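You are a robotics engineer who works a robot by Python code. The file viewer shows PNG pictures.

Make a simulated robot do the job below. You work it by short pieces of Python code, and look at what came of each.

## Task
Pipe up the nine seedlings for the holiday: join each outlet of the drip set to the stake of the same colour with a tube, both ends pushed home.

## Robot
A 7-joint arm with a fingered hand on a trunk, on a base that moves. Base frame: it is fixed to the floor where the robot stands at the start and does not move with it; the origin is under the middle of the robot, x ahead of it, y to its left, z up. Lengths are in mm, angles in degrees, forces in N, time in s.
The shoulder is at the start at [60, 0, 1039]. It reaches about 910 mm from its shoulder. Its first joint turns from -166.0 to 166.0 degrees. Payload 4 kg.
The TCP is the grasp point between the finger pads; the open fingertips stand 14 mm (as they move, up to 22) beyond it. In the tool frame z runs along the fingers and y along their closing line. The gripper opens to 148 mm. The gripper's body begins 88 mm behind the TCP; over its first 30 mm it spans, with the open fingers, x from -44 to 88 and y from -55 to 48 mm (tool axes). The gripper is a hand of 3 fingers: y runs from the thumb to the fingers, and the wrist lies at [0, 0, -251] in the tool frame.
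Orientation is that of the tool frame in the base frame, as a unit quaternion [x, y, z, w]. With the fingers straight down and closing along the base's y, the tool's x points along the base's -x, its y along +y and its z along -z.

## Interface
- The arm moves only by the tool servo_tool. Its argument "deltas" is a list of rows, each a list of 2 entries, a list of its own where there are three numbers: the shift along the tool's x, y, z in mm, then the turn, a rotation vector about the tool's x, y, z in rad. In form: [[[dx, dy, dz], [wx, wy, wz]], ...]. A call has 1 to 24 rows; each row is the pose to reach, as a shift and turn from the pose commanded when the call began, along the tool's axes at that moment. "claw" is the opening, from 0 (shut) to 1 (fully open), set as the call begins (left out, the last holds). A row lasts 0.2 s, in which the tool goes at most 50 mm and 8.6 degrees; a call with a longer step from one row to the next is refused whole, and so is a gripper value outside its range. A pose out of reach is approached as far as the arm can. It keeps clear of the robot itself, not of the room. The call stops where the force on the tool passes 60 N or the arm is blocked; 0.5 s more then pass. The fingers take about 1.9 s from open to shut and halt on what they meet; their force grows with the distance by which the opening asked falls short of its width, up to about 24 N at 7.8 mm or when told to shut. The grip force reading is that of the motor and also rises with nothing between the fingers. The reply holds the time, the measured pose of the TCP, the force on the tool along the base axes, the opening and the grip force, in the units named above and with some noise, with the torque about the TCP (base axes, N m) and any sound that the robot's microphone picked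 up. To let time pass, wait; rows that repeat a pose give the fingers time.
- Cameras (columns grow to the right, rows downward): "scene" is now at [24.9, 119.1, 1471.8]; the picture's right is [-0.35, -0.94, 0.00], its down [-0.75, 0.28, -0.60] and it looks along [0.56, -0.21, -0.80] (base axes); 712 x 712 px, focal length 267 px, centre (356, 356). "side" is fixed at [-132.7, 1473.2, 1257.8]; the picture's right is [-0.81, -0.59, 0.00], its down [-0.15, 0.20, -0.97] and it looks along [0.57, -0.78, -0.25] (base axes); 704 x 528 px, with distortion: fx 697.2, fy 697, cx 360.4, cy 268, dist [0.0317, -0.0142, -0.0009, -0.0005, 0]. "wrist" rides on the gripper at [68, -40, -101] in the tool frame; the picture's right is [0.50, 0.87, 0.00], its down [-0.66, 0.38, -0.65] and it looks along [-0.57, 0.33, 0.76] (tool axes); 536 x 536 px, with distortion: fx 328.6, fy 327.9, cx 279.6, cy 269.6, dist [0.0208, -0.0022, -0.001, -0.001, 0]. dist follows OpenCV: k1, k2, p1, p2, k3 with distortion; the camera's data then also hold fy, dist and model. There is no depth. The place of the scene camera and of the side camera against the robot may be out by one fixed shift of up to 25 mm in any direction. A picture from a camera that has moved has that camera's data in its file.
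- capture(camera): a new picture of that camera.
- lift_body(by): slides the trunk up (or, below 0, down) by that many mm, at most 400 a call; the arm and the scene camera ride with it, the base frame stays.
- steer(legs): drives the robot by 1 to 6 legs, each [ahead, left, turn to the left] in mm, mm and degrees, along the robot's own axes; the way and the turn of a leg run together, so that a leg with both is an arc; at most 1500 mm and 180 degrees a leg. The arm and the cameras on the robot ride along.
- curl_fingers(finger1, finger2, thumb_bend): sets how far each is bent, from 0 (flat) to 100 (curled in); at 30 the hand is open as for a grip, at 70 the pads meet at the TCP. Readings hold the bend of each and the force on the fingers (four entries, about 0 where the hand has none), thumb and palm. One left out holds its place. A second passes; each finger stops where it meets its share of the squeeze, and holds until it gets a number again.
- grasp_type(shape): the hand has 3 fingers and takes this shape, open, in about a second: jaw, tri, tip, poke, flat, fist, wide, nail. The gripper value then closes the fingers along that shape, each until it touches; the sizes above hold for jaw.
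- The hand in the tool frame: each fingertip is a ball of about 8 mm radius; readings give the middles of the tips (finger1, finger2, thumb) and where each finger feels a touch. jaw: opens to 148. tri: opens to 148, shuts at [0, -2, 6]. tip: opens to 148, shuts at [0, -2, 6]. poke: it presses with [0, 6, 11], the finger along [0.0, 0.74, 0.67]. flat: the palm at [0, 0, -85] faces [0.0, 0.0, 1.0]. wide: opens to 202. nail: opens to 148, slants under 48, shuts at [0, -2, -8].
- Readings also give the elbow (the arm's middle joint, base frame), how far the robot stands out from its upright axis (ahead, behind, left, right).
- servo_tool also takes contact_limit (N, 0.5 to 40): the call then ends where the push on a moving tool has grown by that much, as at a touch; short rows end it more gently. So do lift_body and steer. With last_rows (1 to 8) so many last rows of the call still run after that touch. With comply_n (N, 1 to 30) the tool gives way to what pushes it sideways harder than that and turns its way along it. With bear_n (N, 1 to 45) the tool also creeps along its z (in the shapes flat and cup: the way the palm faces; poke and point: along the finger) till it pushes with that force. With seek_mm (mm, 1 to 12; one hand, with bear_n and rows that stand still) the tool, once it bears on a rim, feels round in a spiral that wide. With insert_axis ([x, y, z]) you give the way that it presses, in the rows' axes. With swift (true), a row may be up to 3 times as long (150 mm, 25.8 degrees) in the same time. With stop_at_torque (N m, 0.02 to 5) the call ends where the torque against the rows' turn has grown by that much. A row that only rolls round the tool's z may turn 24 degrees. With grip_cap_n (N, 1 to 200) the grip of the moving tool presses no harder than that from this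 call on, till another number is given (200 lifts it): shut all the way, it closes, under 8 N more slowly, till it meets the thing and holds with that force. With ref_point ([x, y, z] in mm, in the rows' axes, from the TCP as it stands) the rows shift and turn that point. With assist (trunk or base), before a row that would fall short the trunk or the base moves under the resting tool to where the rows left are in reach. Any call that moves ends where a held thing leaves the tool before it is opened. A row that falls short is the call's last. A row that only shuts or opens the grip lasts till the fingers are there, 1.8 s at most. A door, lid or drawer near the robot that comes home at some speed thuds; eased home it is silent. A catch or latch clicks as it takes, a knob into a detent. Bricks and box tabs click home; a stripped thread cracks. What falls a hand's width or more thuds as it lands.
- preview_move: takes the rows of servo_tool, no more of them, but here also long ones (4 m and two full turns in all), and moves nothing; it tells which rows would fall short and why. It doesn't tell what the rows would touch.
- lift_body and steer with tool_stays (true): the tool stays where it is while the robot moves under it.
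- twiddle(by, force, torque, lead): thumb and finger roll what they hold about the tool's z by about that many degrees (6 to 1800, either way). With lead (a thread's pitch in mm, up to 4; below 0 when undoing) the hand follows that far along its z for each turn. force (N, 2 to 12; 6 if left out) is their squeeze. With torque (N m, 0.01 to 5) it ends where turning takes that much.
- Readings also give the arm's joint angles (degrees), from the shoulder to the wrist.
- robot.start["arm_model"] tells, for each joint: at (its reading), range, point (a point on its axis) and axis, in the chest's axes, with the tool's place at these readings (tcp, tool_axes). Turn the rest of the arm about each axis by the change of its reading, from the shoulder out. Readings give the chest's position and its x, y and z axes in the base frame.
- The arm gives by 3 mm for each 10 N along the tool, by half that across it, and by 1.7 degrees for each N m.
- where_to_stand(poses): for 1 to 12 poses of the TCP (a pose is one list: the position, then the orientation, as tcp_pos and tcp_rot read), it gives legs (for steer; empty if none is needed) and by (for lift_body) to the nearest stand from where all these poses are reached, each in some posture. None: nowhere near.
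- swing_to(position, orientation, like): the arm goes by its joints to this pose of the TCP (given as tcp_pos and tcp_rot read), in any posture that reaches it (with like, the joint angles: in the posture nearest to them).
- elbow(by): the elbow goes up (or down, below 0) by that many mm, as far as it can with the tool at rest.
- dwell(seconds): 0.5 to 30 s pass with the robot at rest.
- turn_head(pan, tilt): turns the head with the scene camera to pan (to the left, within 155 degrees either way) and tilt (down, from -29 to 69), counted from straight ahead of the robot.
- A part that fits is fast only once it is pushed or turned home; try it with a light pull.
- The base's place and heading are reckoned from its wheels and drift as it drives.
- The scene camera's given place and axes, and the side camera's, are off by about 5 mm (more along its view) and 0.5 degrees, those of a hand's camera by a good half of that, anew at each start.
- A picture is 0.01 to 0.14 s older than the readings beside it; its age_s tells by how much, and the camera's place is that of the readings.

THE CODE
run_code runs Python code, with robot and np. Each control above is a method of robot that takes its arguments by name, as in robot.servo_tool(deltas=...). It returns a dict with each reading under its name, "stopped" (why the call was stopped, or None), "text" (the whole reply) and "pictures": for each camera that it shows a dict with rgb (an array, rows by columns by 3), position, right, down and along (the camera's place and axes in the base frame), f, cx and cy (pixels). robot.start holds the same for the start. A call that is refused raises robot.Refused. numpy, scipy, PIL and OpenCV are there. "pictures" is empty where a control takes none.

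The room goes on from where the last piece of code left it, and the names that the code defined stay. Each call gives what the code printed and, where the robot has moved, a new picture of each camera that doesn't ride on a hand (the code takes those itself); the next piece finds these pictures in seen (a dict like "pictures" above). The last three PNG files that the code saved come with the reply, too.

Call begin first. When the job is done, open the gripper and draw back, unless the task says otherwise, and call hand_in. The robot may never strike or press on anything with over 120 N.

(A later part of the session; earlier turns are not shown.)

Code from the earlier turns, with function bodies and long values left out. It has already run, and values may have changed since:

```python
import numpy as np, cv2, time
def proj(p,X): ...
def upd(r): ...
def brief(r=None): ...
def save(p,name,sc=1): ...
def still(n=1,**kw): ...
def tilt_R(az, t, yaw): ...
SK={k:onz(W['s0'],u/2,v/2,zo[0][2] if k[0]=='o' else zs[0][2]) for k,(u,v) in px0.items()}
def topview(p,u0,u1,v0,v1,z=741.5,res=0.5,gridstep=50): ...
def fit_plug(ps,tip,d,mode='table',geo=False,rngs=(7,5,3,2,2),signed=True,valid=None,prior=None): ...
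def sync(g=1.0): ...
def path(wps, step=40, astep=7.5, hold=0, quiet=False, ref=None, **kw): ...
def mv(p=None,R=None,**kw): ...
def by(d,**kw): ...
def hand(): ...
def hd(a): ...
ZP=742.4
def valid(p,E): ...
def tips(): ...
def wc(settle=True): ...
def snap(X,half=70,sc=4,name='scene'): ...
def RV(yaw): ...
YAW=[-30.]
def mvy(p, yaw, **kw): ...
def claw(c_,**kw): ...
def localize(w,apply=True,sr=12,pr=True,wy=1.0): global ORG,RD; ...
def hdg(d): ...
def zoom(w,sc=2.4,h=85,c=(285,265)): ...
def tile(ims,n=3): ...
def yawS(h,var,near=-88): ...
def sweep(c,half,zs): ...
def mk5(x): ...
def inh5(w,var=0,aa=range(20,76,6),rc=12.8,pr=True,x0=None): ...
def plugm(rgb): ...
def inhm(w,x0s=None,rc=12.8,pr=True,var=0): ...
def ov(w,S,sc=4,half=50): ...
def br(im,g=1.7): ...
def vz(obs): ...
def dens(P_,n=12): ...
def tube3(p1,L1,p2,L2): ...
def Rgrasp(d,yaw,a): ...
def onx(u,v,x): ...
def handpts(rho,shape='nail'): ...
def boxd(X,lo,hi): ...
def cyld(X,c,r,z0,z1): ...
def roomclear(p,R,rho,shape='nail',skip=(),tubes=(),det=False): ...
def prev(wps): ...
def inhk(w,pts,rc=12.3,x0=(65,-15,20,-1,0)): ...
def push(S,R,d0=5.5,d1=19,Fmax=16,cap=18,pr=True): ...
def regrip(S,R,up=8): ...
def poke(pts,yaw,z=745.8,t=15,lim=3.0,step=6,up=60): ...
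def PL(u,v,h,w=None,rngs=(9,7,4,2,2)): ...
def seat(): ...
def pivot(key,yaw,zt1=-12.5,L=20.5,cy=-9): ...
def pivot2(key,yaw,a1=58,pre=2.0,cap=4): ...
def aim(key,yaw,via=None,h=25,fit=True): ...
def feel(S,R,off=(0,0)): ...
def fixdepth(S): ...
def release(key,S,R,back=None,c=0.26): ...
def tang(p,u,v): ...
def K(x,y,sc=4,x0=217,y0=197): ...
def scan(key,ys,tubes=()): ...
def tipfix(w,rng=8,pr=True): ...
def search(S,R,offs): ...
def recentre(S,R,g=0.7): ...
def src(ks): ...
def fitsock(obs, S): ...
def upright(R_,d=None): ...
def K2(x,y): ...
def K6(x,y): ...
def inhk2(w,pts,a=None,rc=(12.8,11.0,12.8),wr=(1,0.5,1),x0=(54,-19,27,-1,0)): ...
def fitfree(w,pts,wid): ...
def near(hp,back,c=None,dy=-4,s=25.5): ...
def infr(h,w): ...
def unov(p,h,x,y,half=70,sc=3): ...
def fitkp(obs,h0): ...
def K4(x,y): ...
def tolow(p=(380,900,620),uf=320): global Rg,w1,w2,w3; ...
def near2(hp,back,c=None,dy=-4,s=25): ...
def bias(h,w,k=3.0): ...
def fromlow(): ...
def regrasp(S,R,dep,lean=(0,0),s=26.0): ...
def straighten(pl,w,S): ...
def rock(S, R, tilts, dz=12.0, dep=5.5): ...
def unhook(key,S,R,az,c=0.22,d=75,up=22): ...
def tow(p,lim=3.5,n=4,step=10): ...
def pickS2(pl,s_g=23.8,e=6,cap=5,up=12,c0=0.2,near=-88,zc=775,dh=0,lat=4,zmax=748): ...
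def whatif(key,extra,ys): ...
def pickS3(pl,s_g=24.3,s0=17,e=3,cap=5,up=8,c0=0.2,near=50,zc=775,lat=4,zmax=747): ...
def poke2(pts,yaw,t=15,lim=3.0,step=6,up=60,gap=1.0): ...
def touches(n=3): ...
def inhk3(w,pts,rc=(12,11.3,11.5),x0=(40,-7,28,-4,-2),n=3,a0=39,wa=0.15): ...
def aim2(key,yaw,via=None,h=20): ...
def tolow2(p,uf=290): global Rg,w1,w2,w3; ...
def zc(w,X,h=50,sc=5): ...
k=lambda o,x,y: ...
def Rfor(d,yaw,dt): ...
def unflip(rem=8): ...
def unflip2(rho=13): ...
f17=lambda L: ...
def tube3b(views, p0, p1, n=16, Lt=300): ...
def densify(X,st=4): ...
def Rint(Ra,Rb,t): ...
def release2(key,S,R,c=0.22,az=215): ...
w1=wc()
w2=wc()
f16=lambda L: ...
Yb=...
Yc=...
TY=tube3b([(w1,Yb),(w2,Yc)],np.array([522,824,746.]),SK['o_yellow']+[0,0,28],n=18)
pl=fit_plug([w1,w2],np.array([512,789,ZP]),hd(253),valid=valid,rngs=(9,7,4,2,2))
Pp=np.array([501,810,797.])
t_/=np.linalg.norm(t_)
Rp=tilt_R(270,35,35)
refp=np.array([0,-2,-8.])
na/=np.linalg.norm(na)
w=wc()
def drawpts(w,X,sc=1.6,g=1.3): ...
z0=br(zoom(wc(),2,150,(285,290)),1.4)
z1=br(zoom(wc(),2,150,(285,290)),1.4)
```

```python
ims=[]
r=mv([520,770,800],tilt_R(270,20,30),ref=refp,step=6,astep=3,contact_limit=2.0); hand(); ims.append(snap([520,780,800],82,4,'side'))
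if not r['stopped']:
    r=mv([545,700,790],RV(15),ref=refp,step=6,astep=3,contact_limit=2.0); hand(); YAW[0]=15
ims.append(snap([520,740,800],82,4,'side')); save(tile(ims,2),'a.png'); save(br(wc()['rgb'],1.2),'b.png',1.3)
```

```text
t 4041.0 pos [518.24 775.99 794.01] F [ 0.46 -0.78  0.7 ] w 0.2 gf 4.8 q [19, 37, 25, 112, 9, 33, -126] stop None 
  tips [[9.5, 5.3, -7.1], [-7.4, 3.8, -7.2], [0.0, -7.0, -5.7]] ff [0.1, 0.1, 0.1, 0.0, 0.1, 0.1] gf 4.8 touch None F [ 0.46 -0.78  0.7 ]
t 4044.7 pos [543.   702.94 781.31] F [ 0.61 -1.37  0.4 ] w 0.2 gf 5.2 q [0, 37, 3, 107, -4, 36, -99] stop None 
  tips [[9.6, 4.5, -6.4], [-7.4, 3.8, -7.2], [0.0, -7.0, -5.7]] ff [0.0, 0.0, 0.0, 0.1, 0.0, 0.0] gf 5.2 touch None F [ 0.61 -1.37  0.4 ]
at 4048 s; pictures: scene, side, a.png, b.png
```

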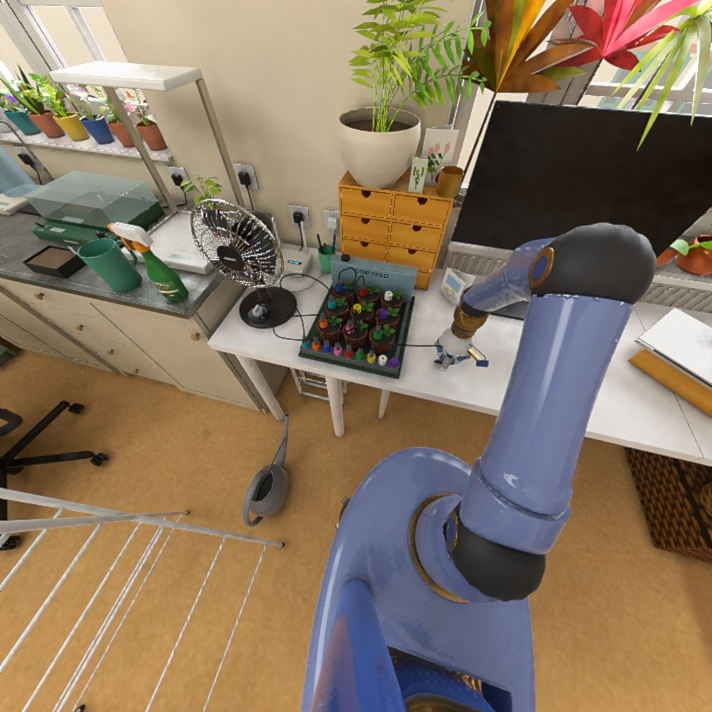

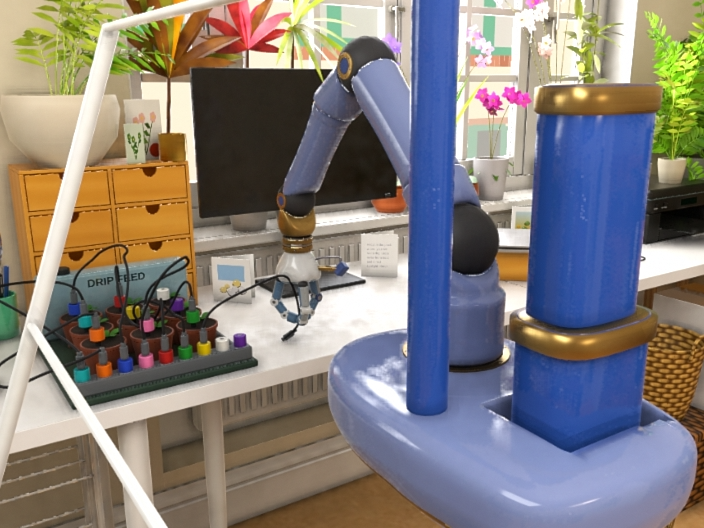

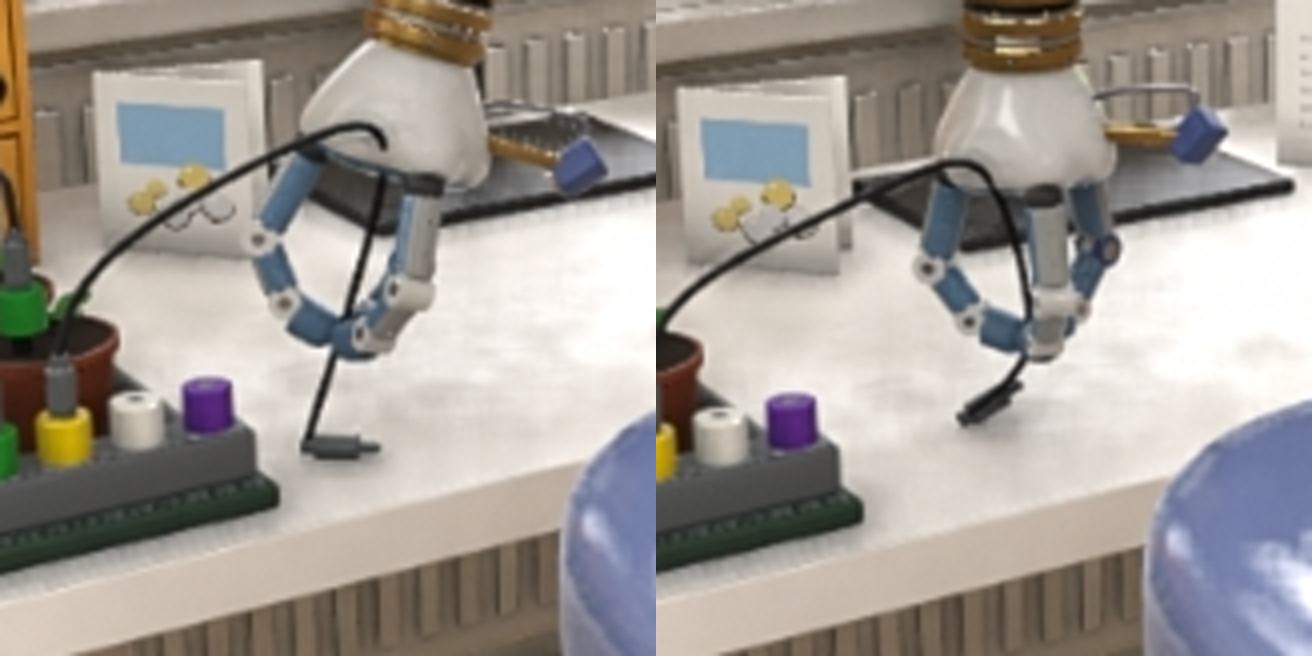

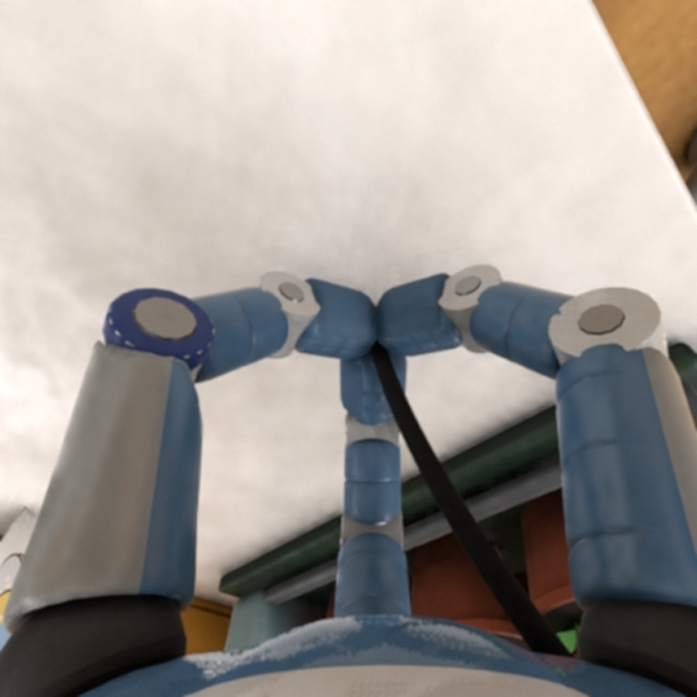

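```python
ims=[]
r=mv([555,660,795],tilt_R(100,25,15),ref=refp,step=5,astep=3,contact_limit=2.0); hand(); ims.append(snap([520,740,800],82,4,'side'))
if not r['stopped']:
    r=mv([562,625,790],tilt_R(100,45,15),ref=refp,step=4,astep=3,contact_limit=2.0); hand()
ims.append(snap([520,740,800],82,4,'side')); save(tile(ims,2),'a.png'); save(br(wc()['rgb'],1.2),'b.png',1.3)
```

```text
t 4052.7 pos [553.91 657.55 786.91] F [0.81 0.14 0.3 ] w 0.2 gf 4.7 q [-24, 41, -17, 107, -23, 37, -75] stop None 
  tips [[9.6, 4.5, -6.4], [-7.4, 3.8, -7.2], [0.0, -7.0, -5.7]] ff [0.1, 0.0, 0.1, 0.0, 0.0, 0.1] gf 4.7 touch None F [0.81 0.14 0.3 ]
t 4055.5 pos [562.95 621.29 784.21] F [-1.27  0.64  0.3 ] w 0.2 gf 4.9 q [-38, 52, -30, 105, -35, 39, -58] stop None 
  tips [[9.6, 4.5, -6.4], [-7.4, 3.8, -7.2], [0.0, -7.0, -5.7]] ff [0.0, 0.1, 0.1, 0.0, 0.0, 0.1] gf 4.9 touch None F [-1.27  0.64  0.3 ]
at 4056 s; pictures: scene, side, a.png, b.png
```

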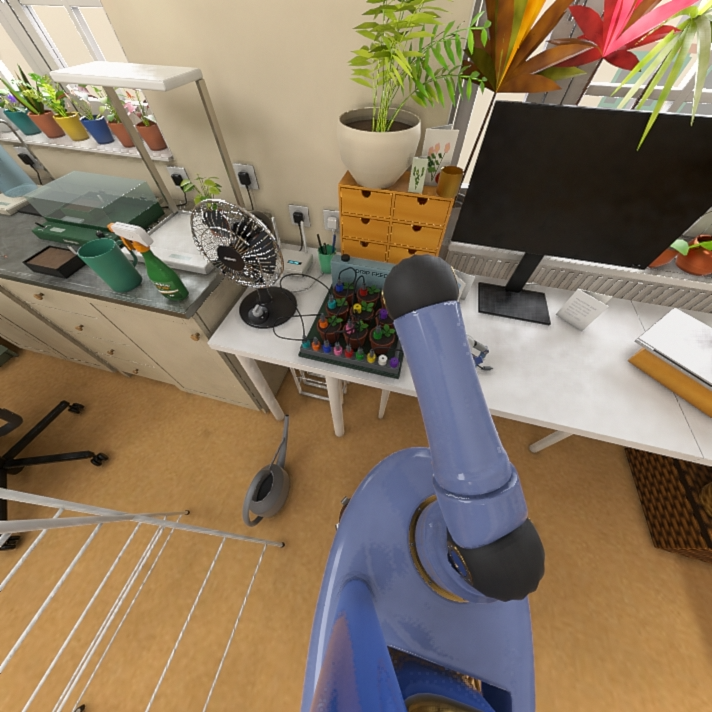

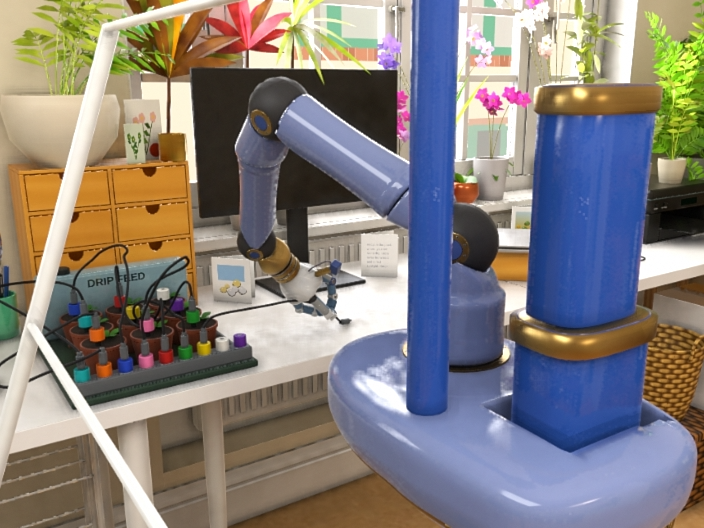

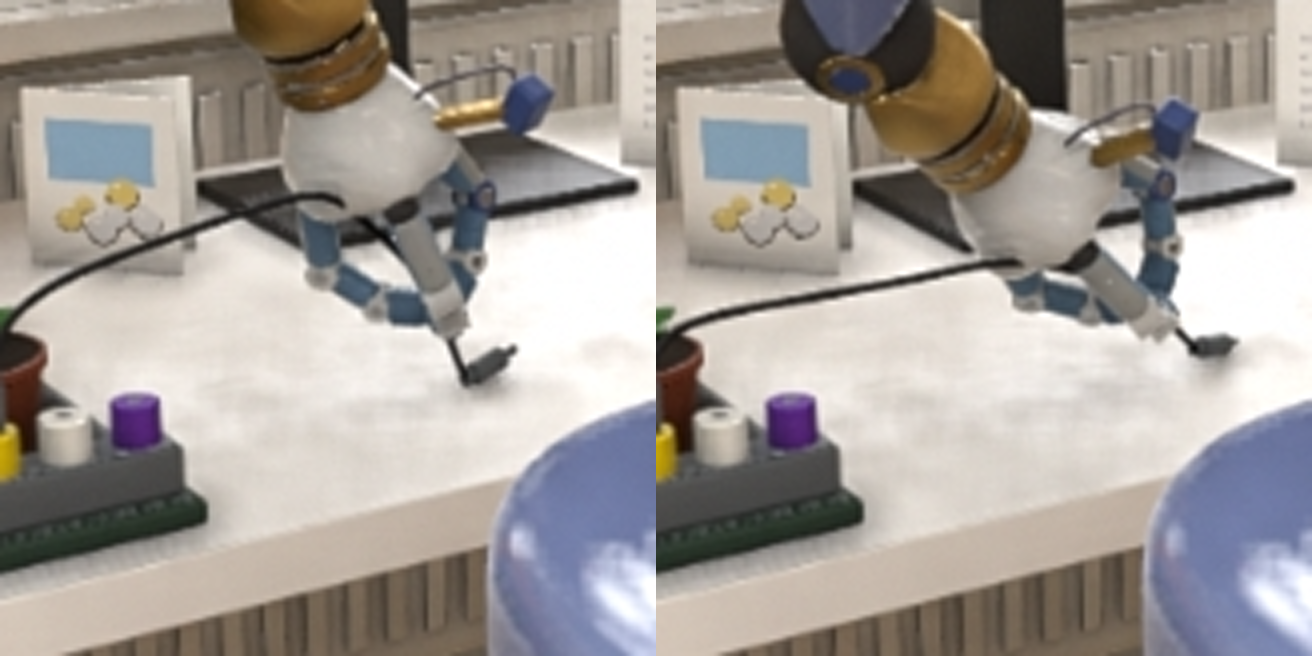

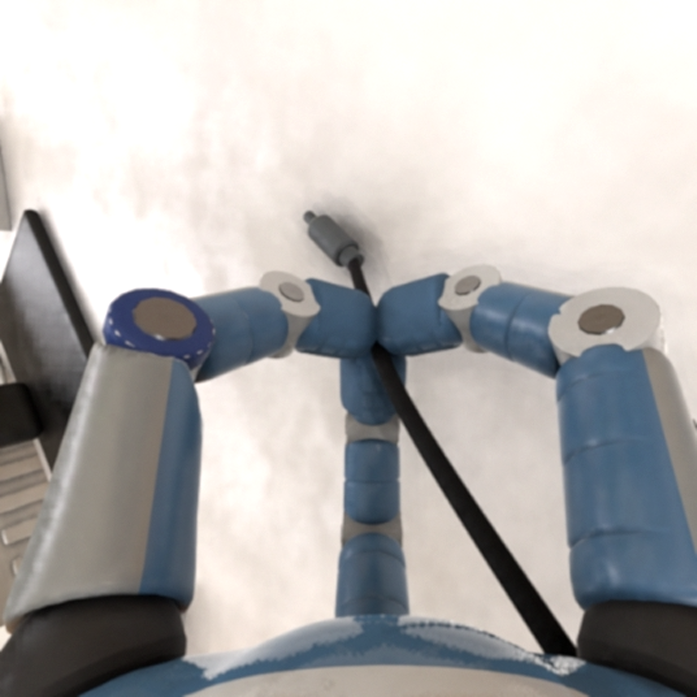

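```python
r=mv([566,612,785],None,ref=refp,step=2,contact_limit=1.5); upd(robot.dwell(seconds=3)); hand()
a0=snap([520,740,800],82,4,'side')
r=mv([556,672,778],tilt_R(100,22,15),ref=refp,step=6,astep=3,quiet=True); a1=snap([520,740,800],82,4,'side')
claw(0.3,grip_cap_n=200); sync(); a2=snap([520,740,800],82,4,'side')
r=by([10,-50,25],step=8,quiet=True); r=by([0,-20,80],step=15,quiet=True)
a3=snap([520,740,800],82,4,'side'); save(tile([a0,a1,a2,a3],2),'a.png')
```

```text
t 4058.1 pos [565.84 608.9  776.61] F [-0.8   3.04 -0.7 ] w 0.2 gf 4.7 q [-37, 53, -30, 104, -35, 38, -59] stop None 
  tips [[9.6, 4.5, -6.4], [-7.4, 3.8, -7.2], [0.0, -7.0, -5.7]] ff [0.0, 0.0, 0.0, 0.0, 0.0, 0.0] gf 4.6 touch None F [-0.54  1.95  0.7 ]
at 4071 s; pictures: scene, side, a.png
```

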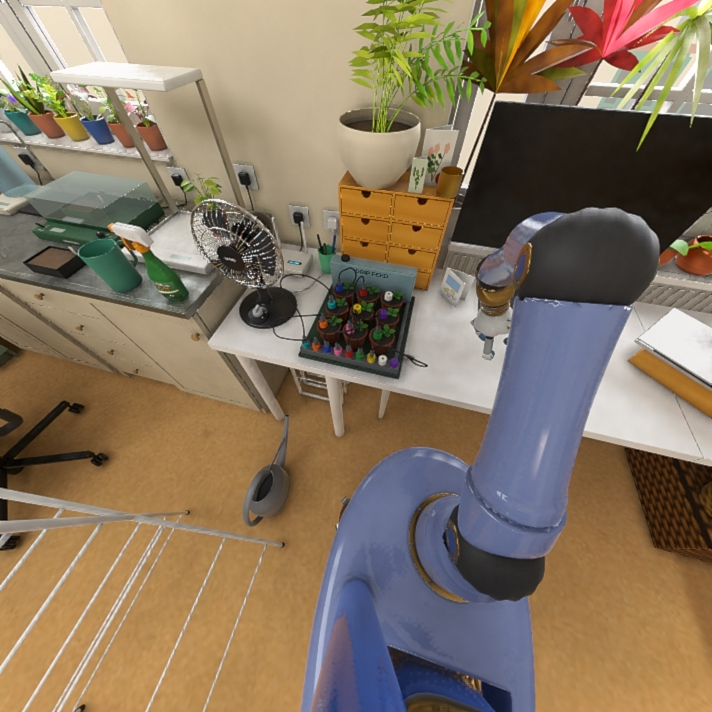

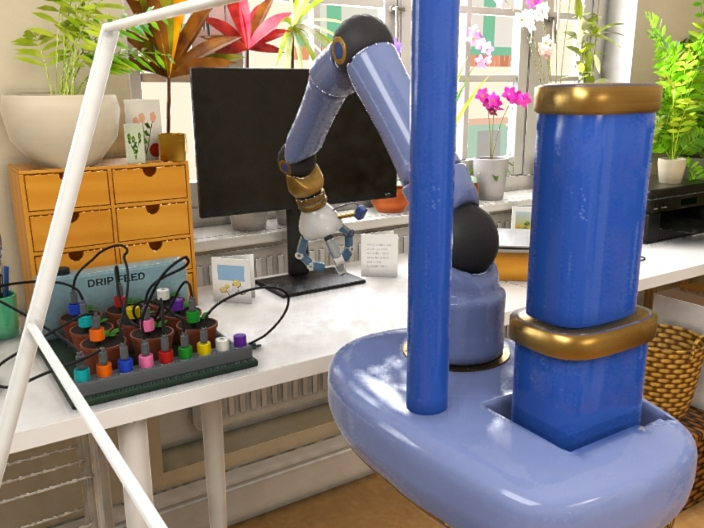

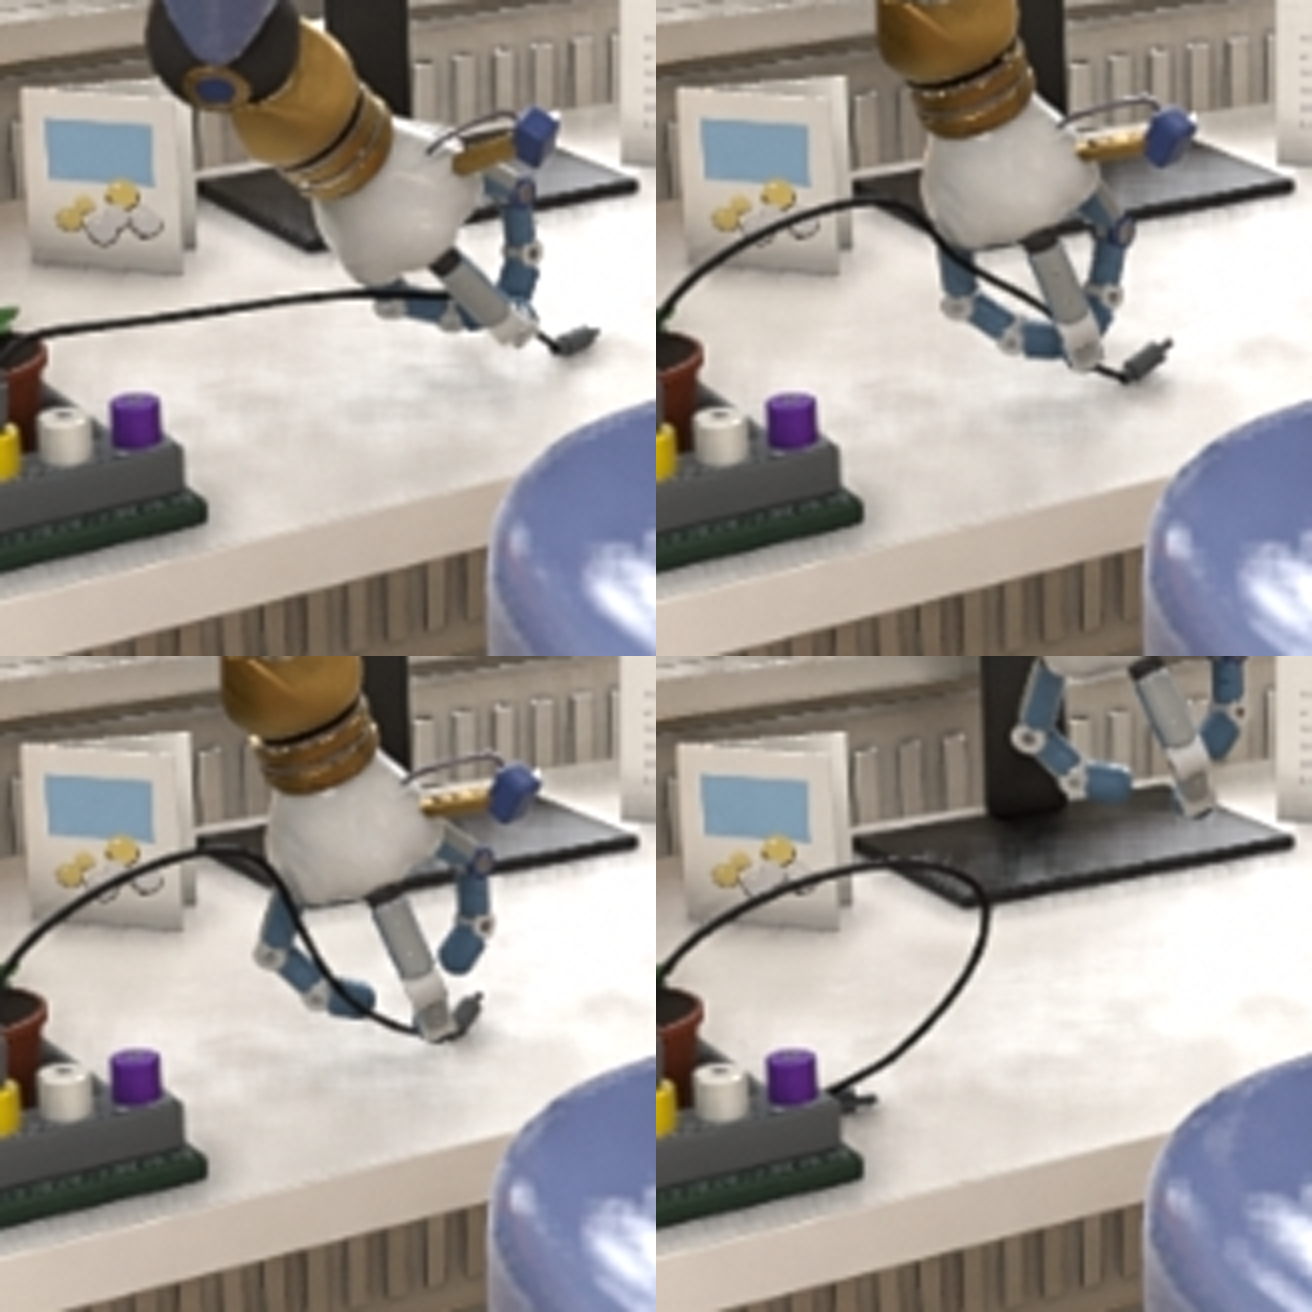

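```python
mv([560,620,930],RV(15),step=20,astep=5,quiet=True); YAW[0]=15
mvy([500,700,930],30,quiet=True,claw=0.8); claw(0.8); w1=wc(); localize(w1); w1=wc()
mvy([620,700,920],70,quiet=True); w2=wc(); brief()
save(br(w1['rgb'],1.2),'b.png',1.6); save(br(w2['rgb'],1.2),'c.png',1.6)
save(topview(w2,430,680,680,930,res=0.35,z=ZP),'a.png')
```

```text
loc n 3 shift [-1.48  0.54 -0.23  0.13] res 0.16
t 4083.4 pos [618.09 700.43 920.64] F [-0.11 -0.49  0.  ] w 118.2 gf 0.0 q [4, 35, 9, 82, -5, 63, -154] stop None
at 4083 s; pictures: scene, side, b.png, c.png, a.png
```

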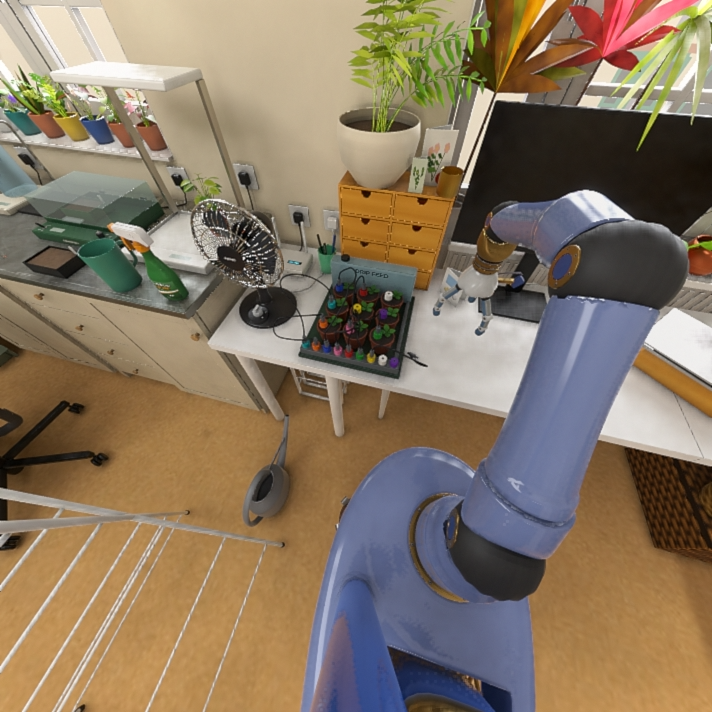

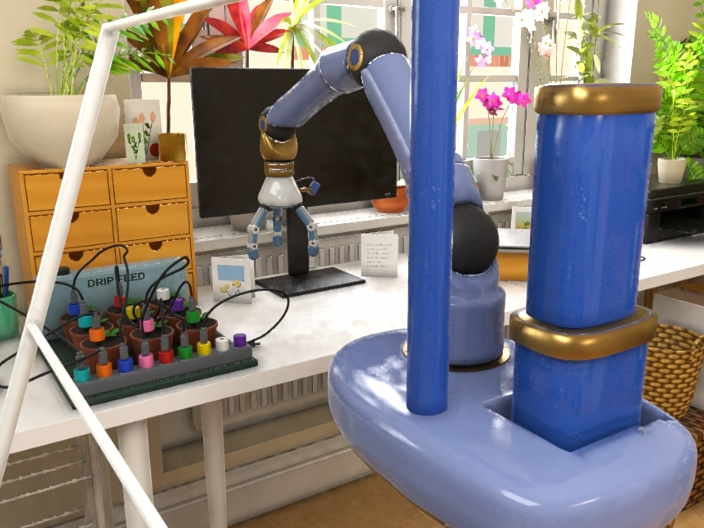

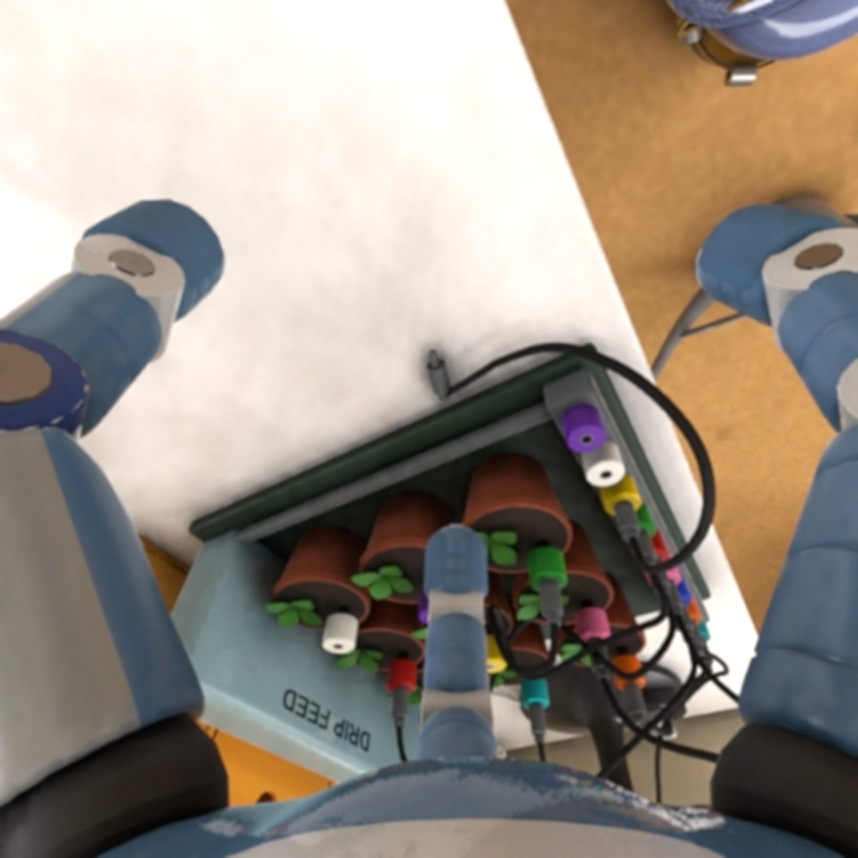

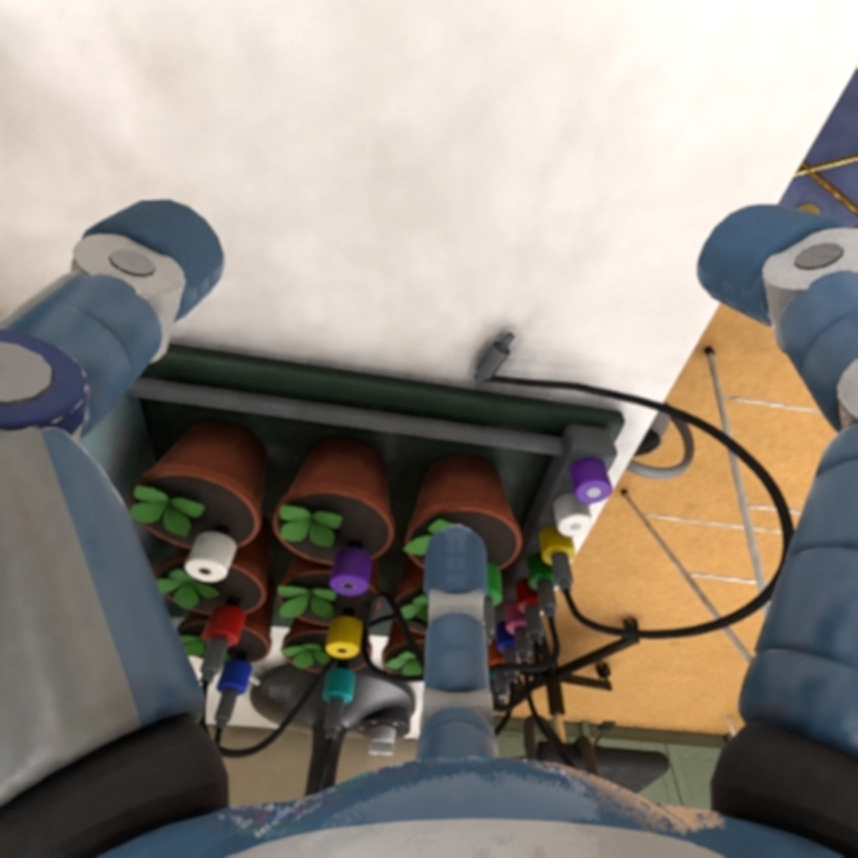

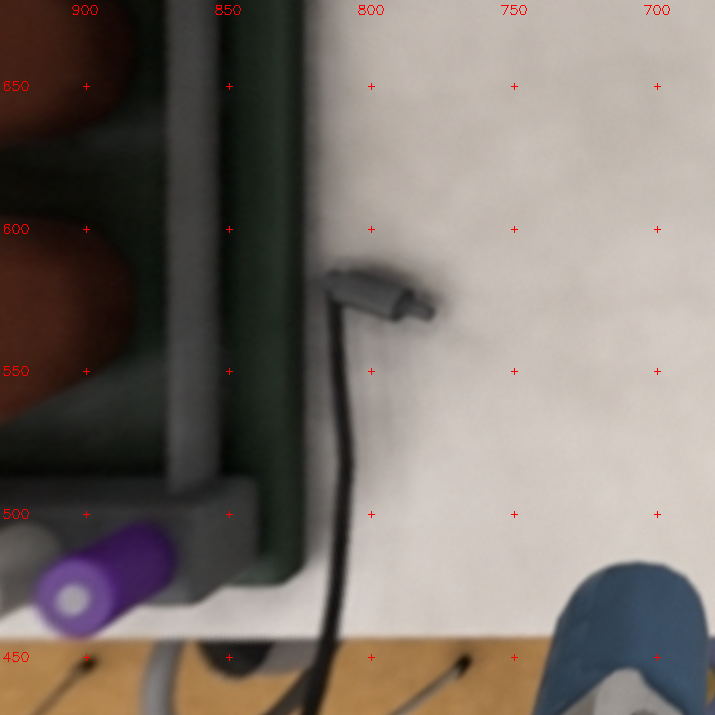

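```python
Yb=f16([(447,392),(470,378),(500,360),(535,348),(570,348),(610,362),(650,390),(685,425),(705,465),(710,505),(697,540),(675,563),(655,569),(640,555),(632,537)])
Yc=f16([(488,379),(530,382),(580,387),(630,398),(680,415),(725,440),(765,475),(787,520),(783,560),(760,600),(715,625),(660,635),(610,631),(580,617),(566,592)])
TY=tube3b([(w1,Yb),(w2,Yc)],np.array([581,813,743.]),SK['o_yellow']+[0,0,28],n=20); print(TY.round(0))
pl=fit_plug([w1,w2],np.array([570,778,ZP]),hd(252),valid=valid,rngs=(9,7,4,2,2)); print(pl[0],hdg(pl[1]),pl[3])
```

```text
res 2.380215252657555 len 385.6216512727277
[[577. 814. 743.]
 [555. 809. 746.]
 [536. 802. 755.]
 [517. 795. 766.]
 [503. 787. 779.]
 [496. 779. 796.]
 [485. 772. 813.]
 [480. 766. 829.]
 [470. 766. 844.]
 [462. 769. 860.]
 [456. 776. 871.]
 [452. 790. 876.]
 [451. 806. 882.]
 [454. 825. 885.]
 [462. 843. 885.]
 [467. 860. 879.]
 [475. 880. 872.]
 [482. 899. 862.]
 [495. 915. 846.]
 [500. 923. 822.]]
[570.39 779.08 742.4 ] -101.1266379940516 (0.7, [39, 33])
at 4083 s; pictures: none, as the robot has not moved
```

```python
upd(robot.grasp_type(shape='jaw')); claw(0.7); T_=tips(); print(T_)
reff=T_[1].copy(); Rn=tilt_R(90,8,60); YAW[0]=60
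P0=np.array([536,816,757.5])
print(roomclear(P0-Rn@reff,Rn,np.linalg.norm(T_[1][:2]),shape='jaw',tubes=[densify(TY)]),roomclear(P0-Rn@reff,Rn,np.linalg.norm(T_[1][:2]),shape='jaw'))
mv([575,812,900],Rn,ref=reff,step=20,quiet=True)
mv([560,816,800],Rn,ref=reff,step=15,quiet=True); w=wc(); localize(w)
mv([545,817,775],Rn,ref=reff,step=6,quiet=True); w=wc()
save(drawpts(w,np.r_[TY,[P0]]),'a.png'); save(snap([520,780,800],82,4,'side'),'b.png')
```

```text
[[ 50.8  30.3   6. ]
 [-52.   30.5   5.9]
 [  0.1 -59.9   5.6]]
(2.5, 'tube0', 13) (4.7, 'pipe', 17)
loc n 2 shift [ 0.85  0.33  0.46 -0.02] res 0.32
at 4092 s; pictures: scene, side, a.png, b.png
```

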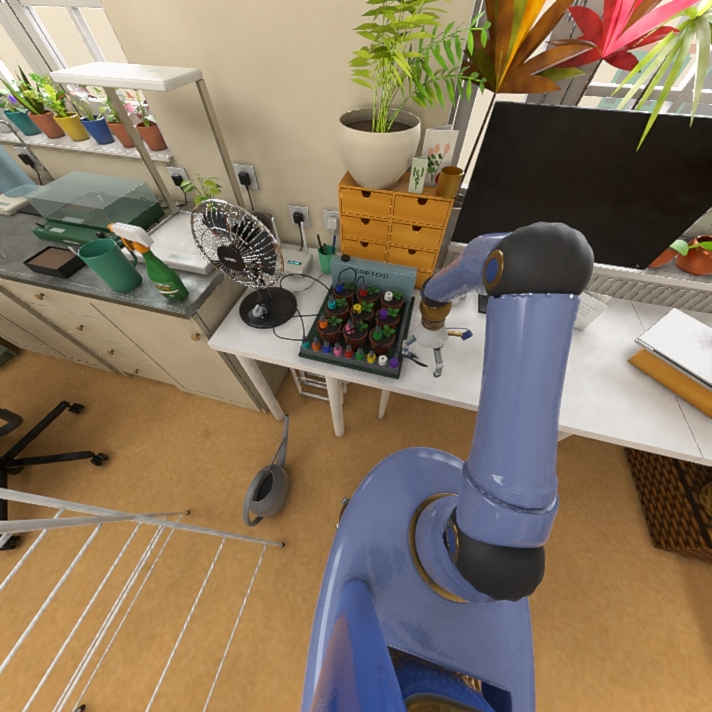

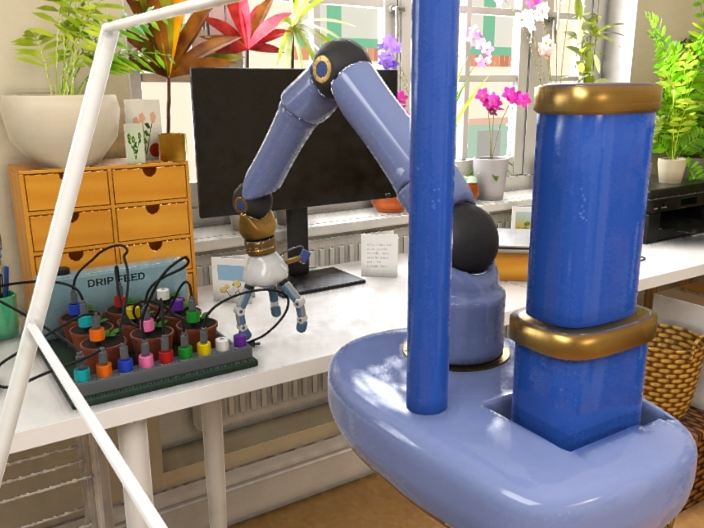

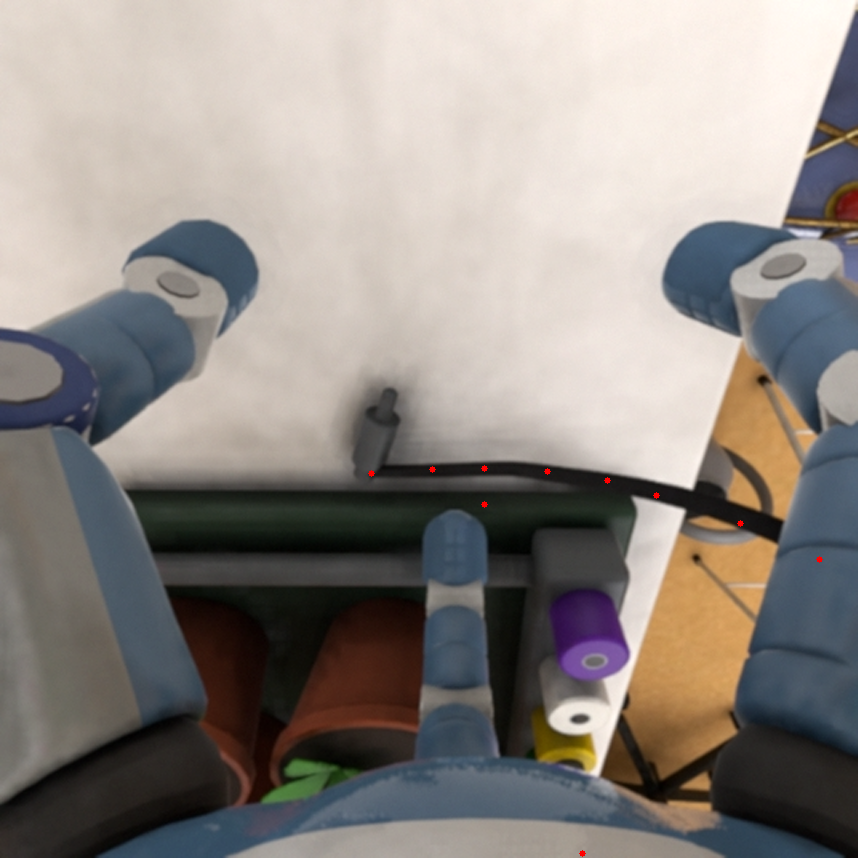

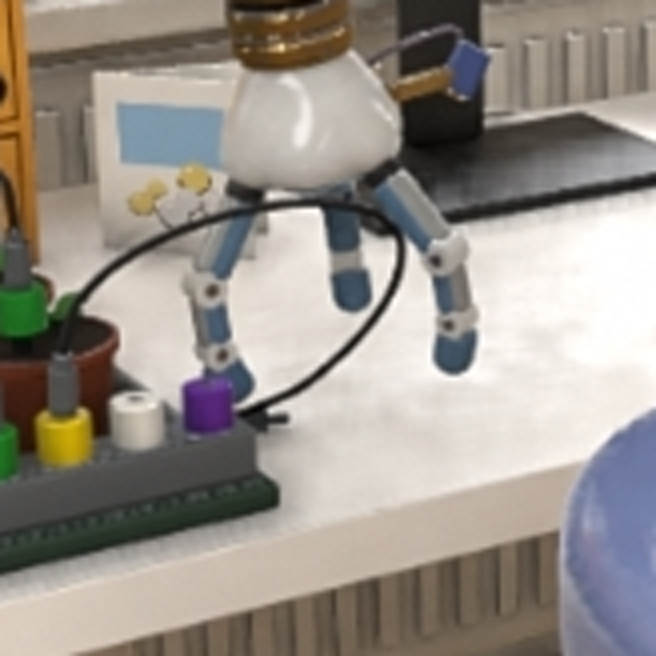

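```python
ims=[]
r=path([(P0,Rn),([535,810,750],Rn),([533,800,747],Rn)],ref=reff,step=2,contact_limit=2.5); ims.append(br(wc()['rgb'],1.1))
if not r['stopped']:
    r=path([([528,770,747],Rn),([530,730,747],Rn)],ref=reff,step=4,contact_limit=2.5); ims.append(br(wc()['rgb'],1.1)); a1=snap([520,760,790],67,4,'side')
    r=path([([533,790,747],Rn)],ref=reff,step=2.5,contact_limit=2.5); ims.append(br(wc()['rgb'],1.1)); ims.append(a1)
save(tile(ims,2),'a.png')
```

```text
t 4096.8 pos [535.34 742.   760.68] F [-0.22 -0.97  0.4 ] w 101.3 gf 0.0 q [-10, 40, 2, 106, -16, 36, -124] stop None 
t 4101.5 pos [531.32 672.3  759.68] F [-0.74 -1.53 -0.8 ] w 101.3 gf 0.1 q [-3, 39, 1, 110, -16, 33, -133] stop None 
t 4107.6 pos [532.69 731.2  761.98] F [-0.36  0.82  0.6 ] w 101.3 gf 0.2 q [-10, 40, 2, 107, -16, 36, -126] stop None
at 4109 s; pictures: scene, side, a.png
```

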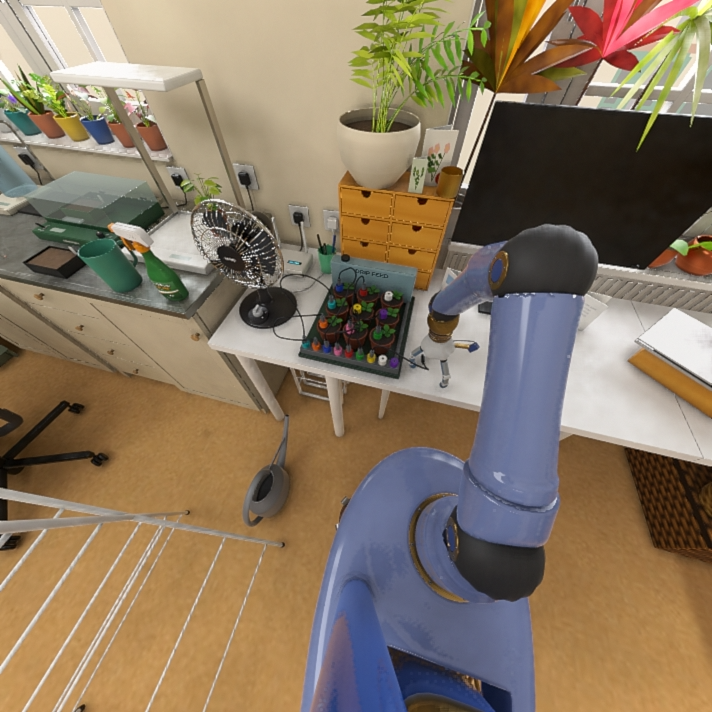

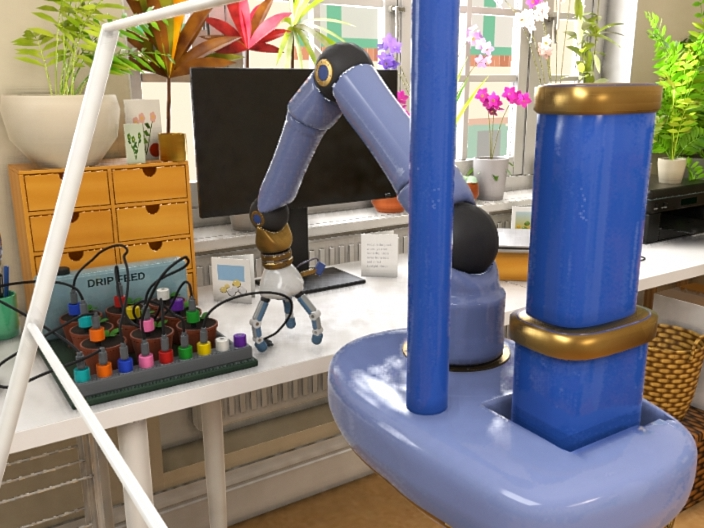

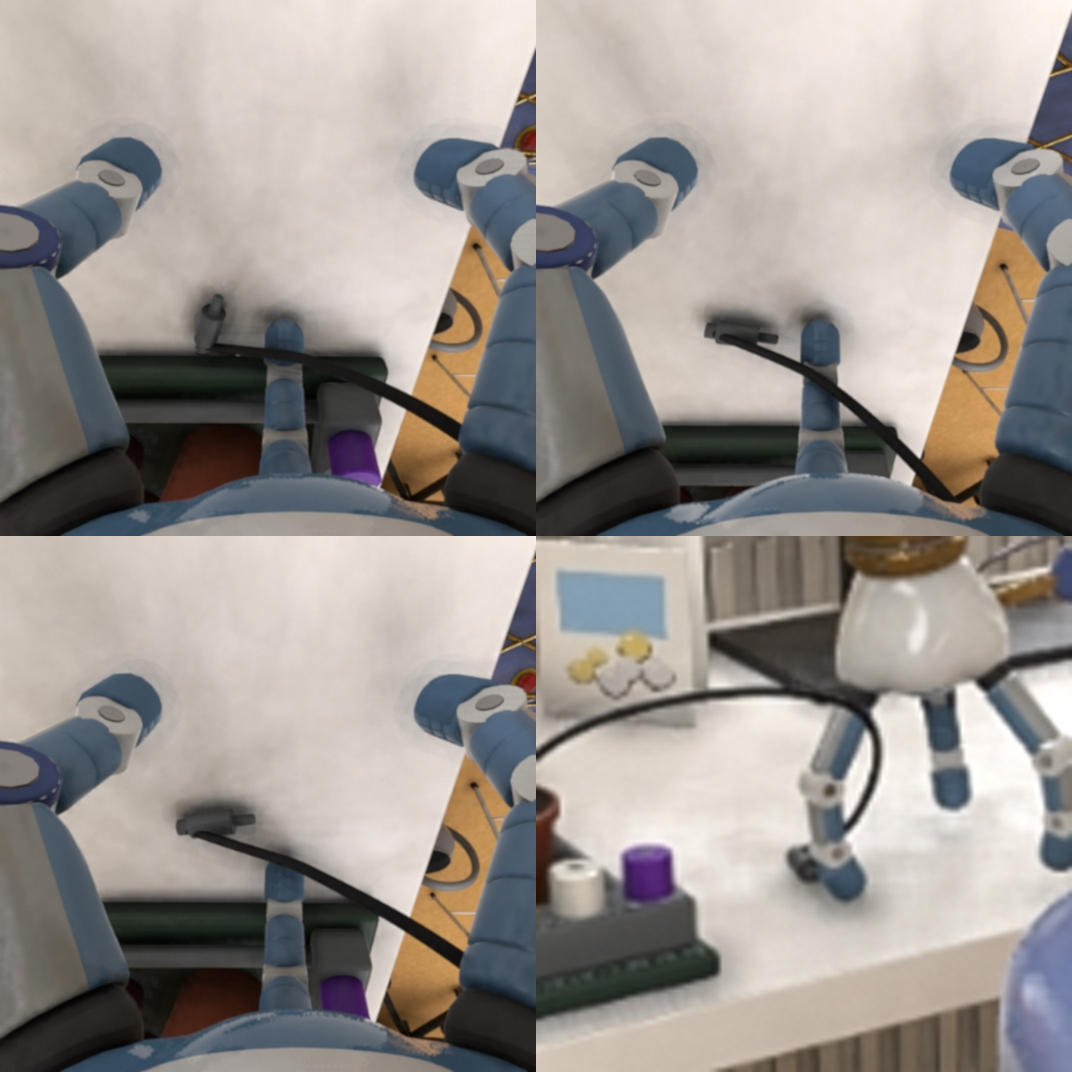

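```python
by([6,8,10],step=4,quiet=True); by([10,0,60],step=10,quiet=True)
mvy([570,720,850],60,quiet=True,claw=0.8); w2=wc(); localize(w2); w2=wc()
mvy([560,740,900],60,quiet=True); mvy([620,740,900],-10,quiet=True);  mvy([590,760,880],-50,quiet=True); w1=wc(); brief()
save(br(w1['rgb'],1.2),'b.png',1.6); save(br(w2['rgb'],1.2),'c.png',1.6)
save(tile([topview(w2,480,640,690,850,res=0.3,z=ZP),topview(w1,480,640,690,850,res=0.3,z=ZP)],2),'a.png')
```

```text
loc n 3 shift [ 0.52 -1.99  0.14 -0.29] res 0.28
t 4128.2 pos [590.1  760.12 878.84] F [-0.09  0.94 -0.2 ] w 117.8 gf 0.1 q [-20, 35, -16, 91, 11, 56, -38] stop None
at 4129 s; pictures: scene, side, b.png, c.png, a.png
```

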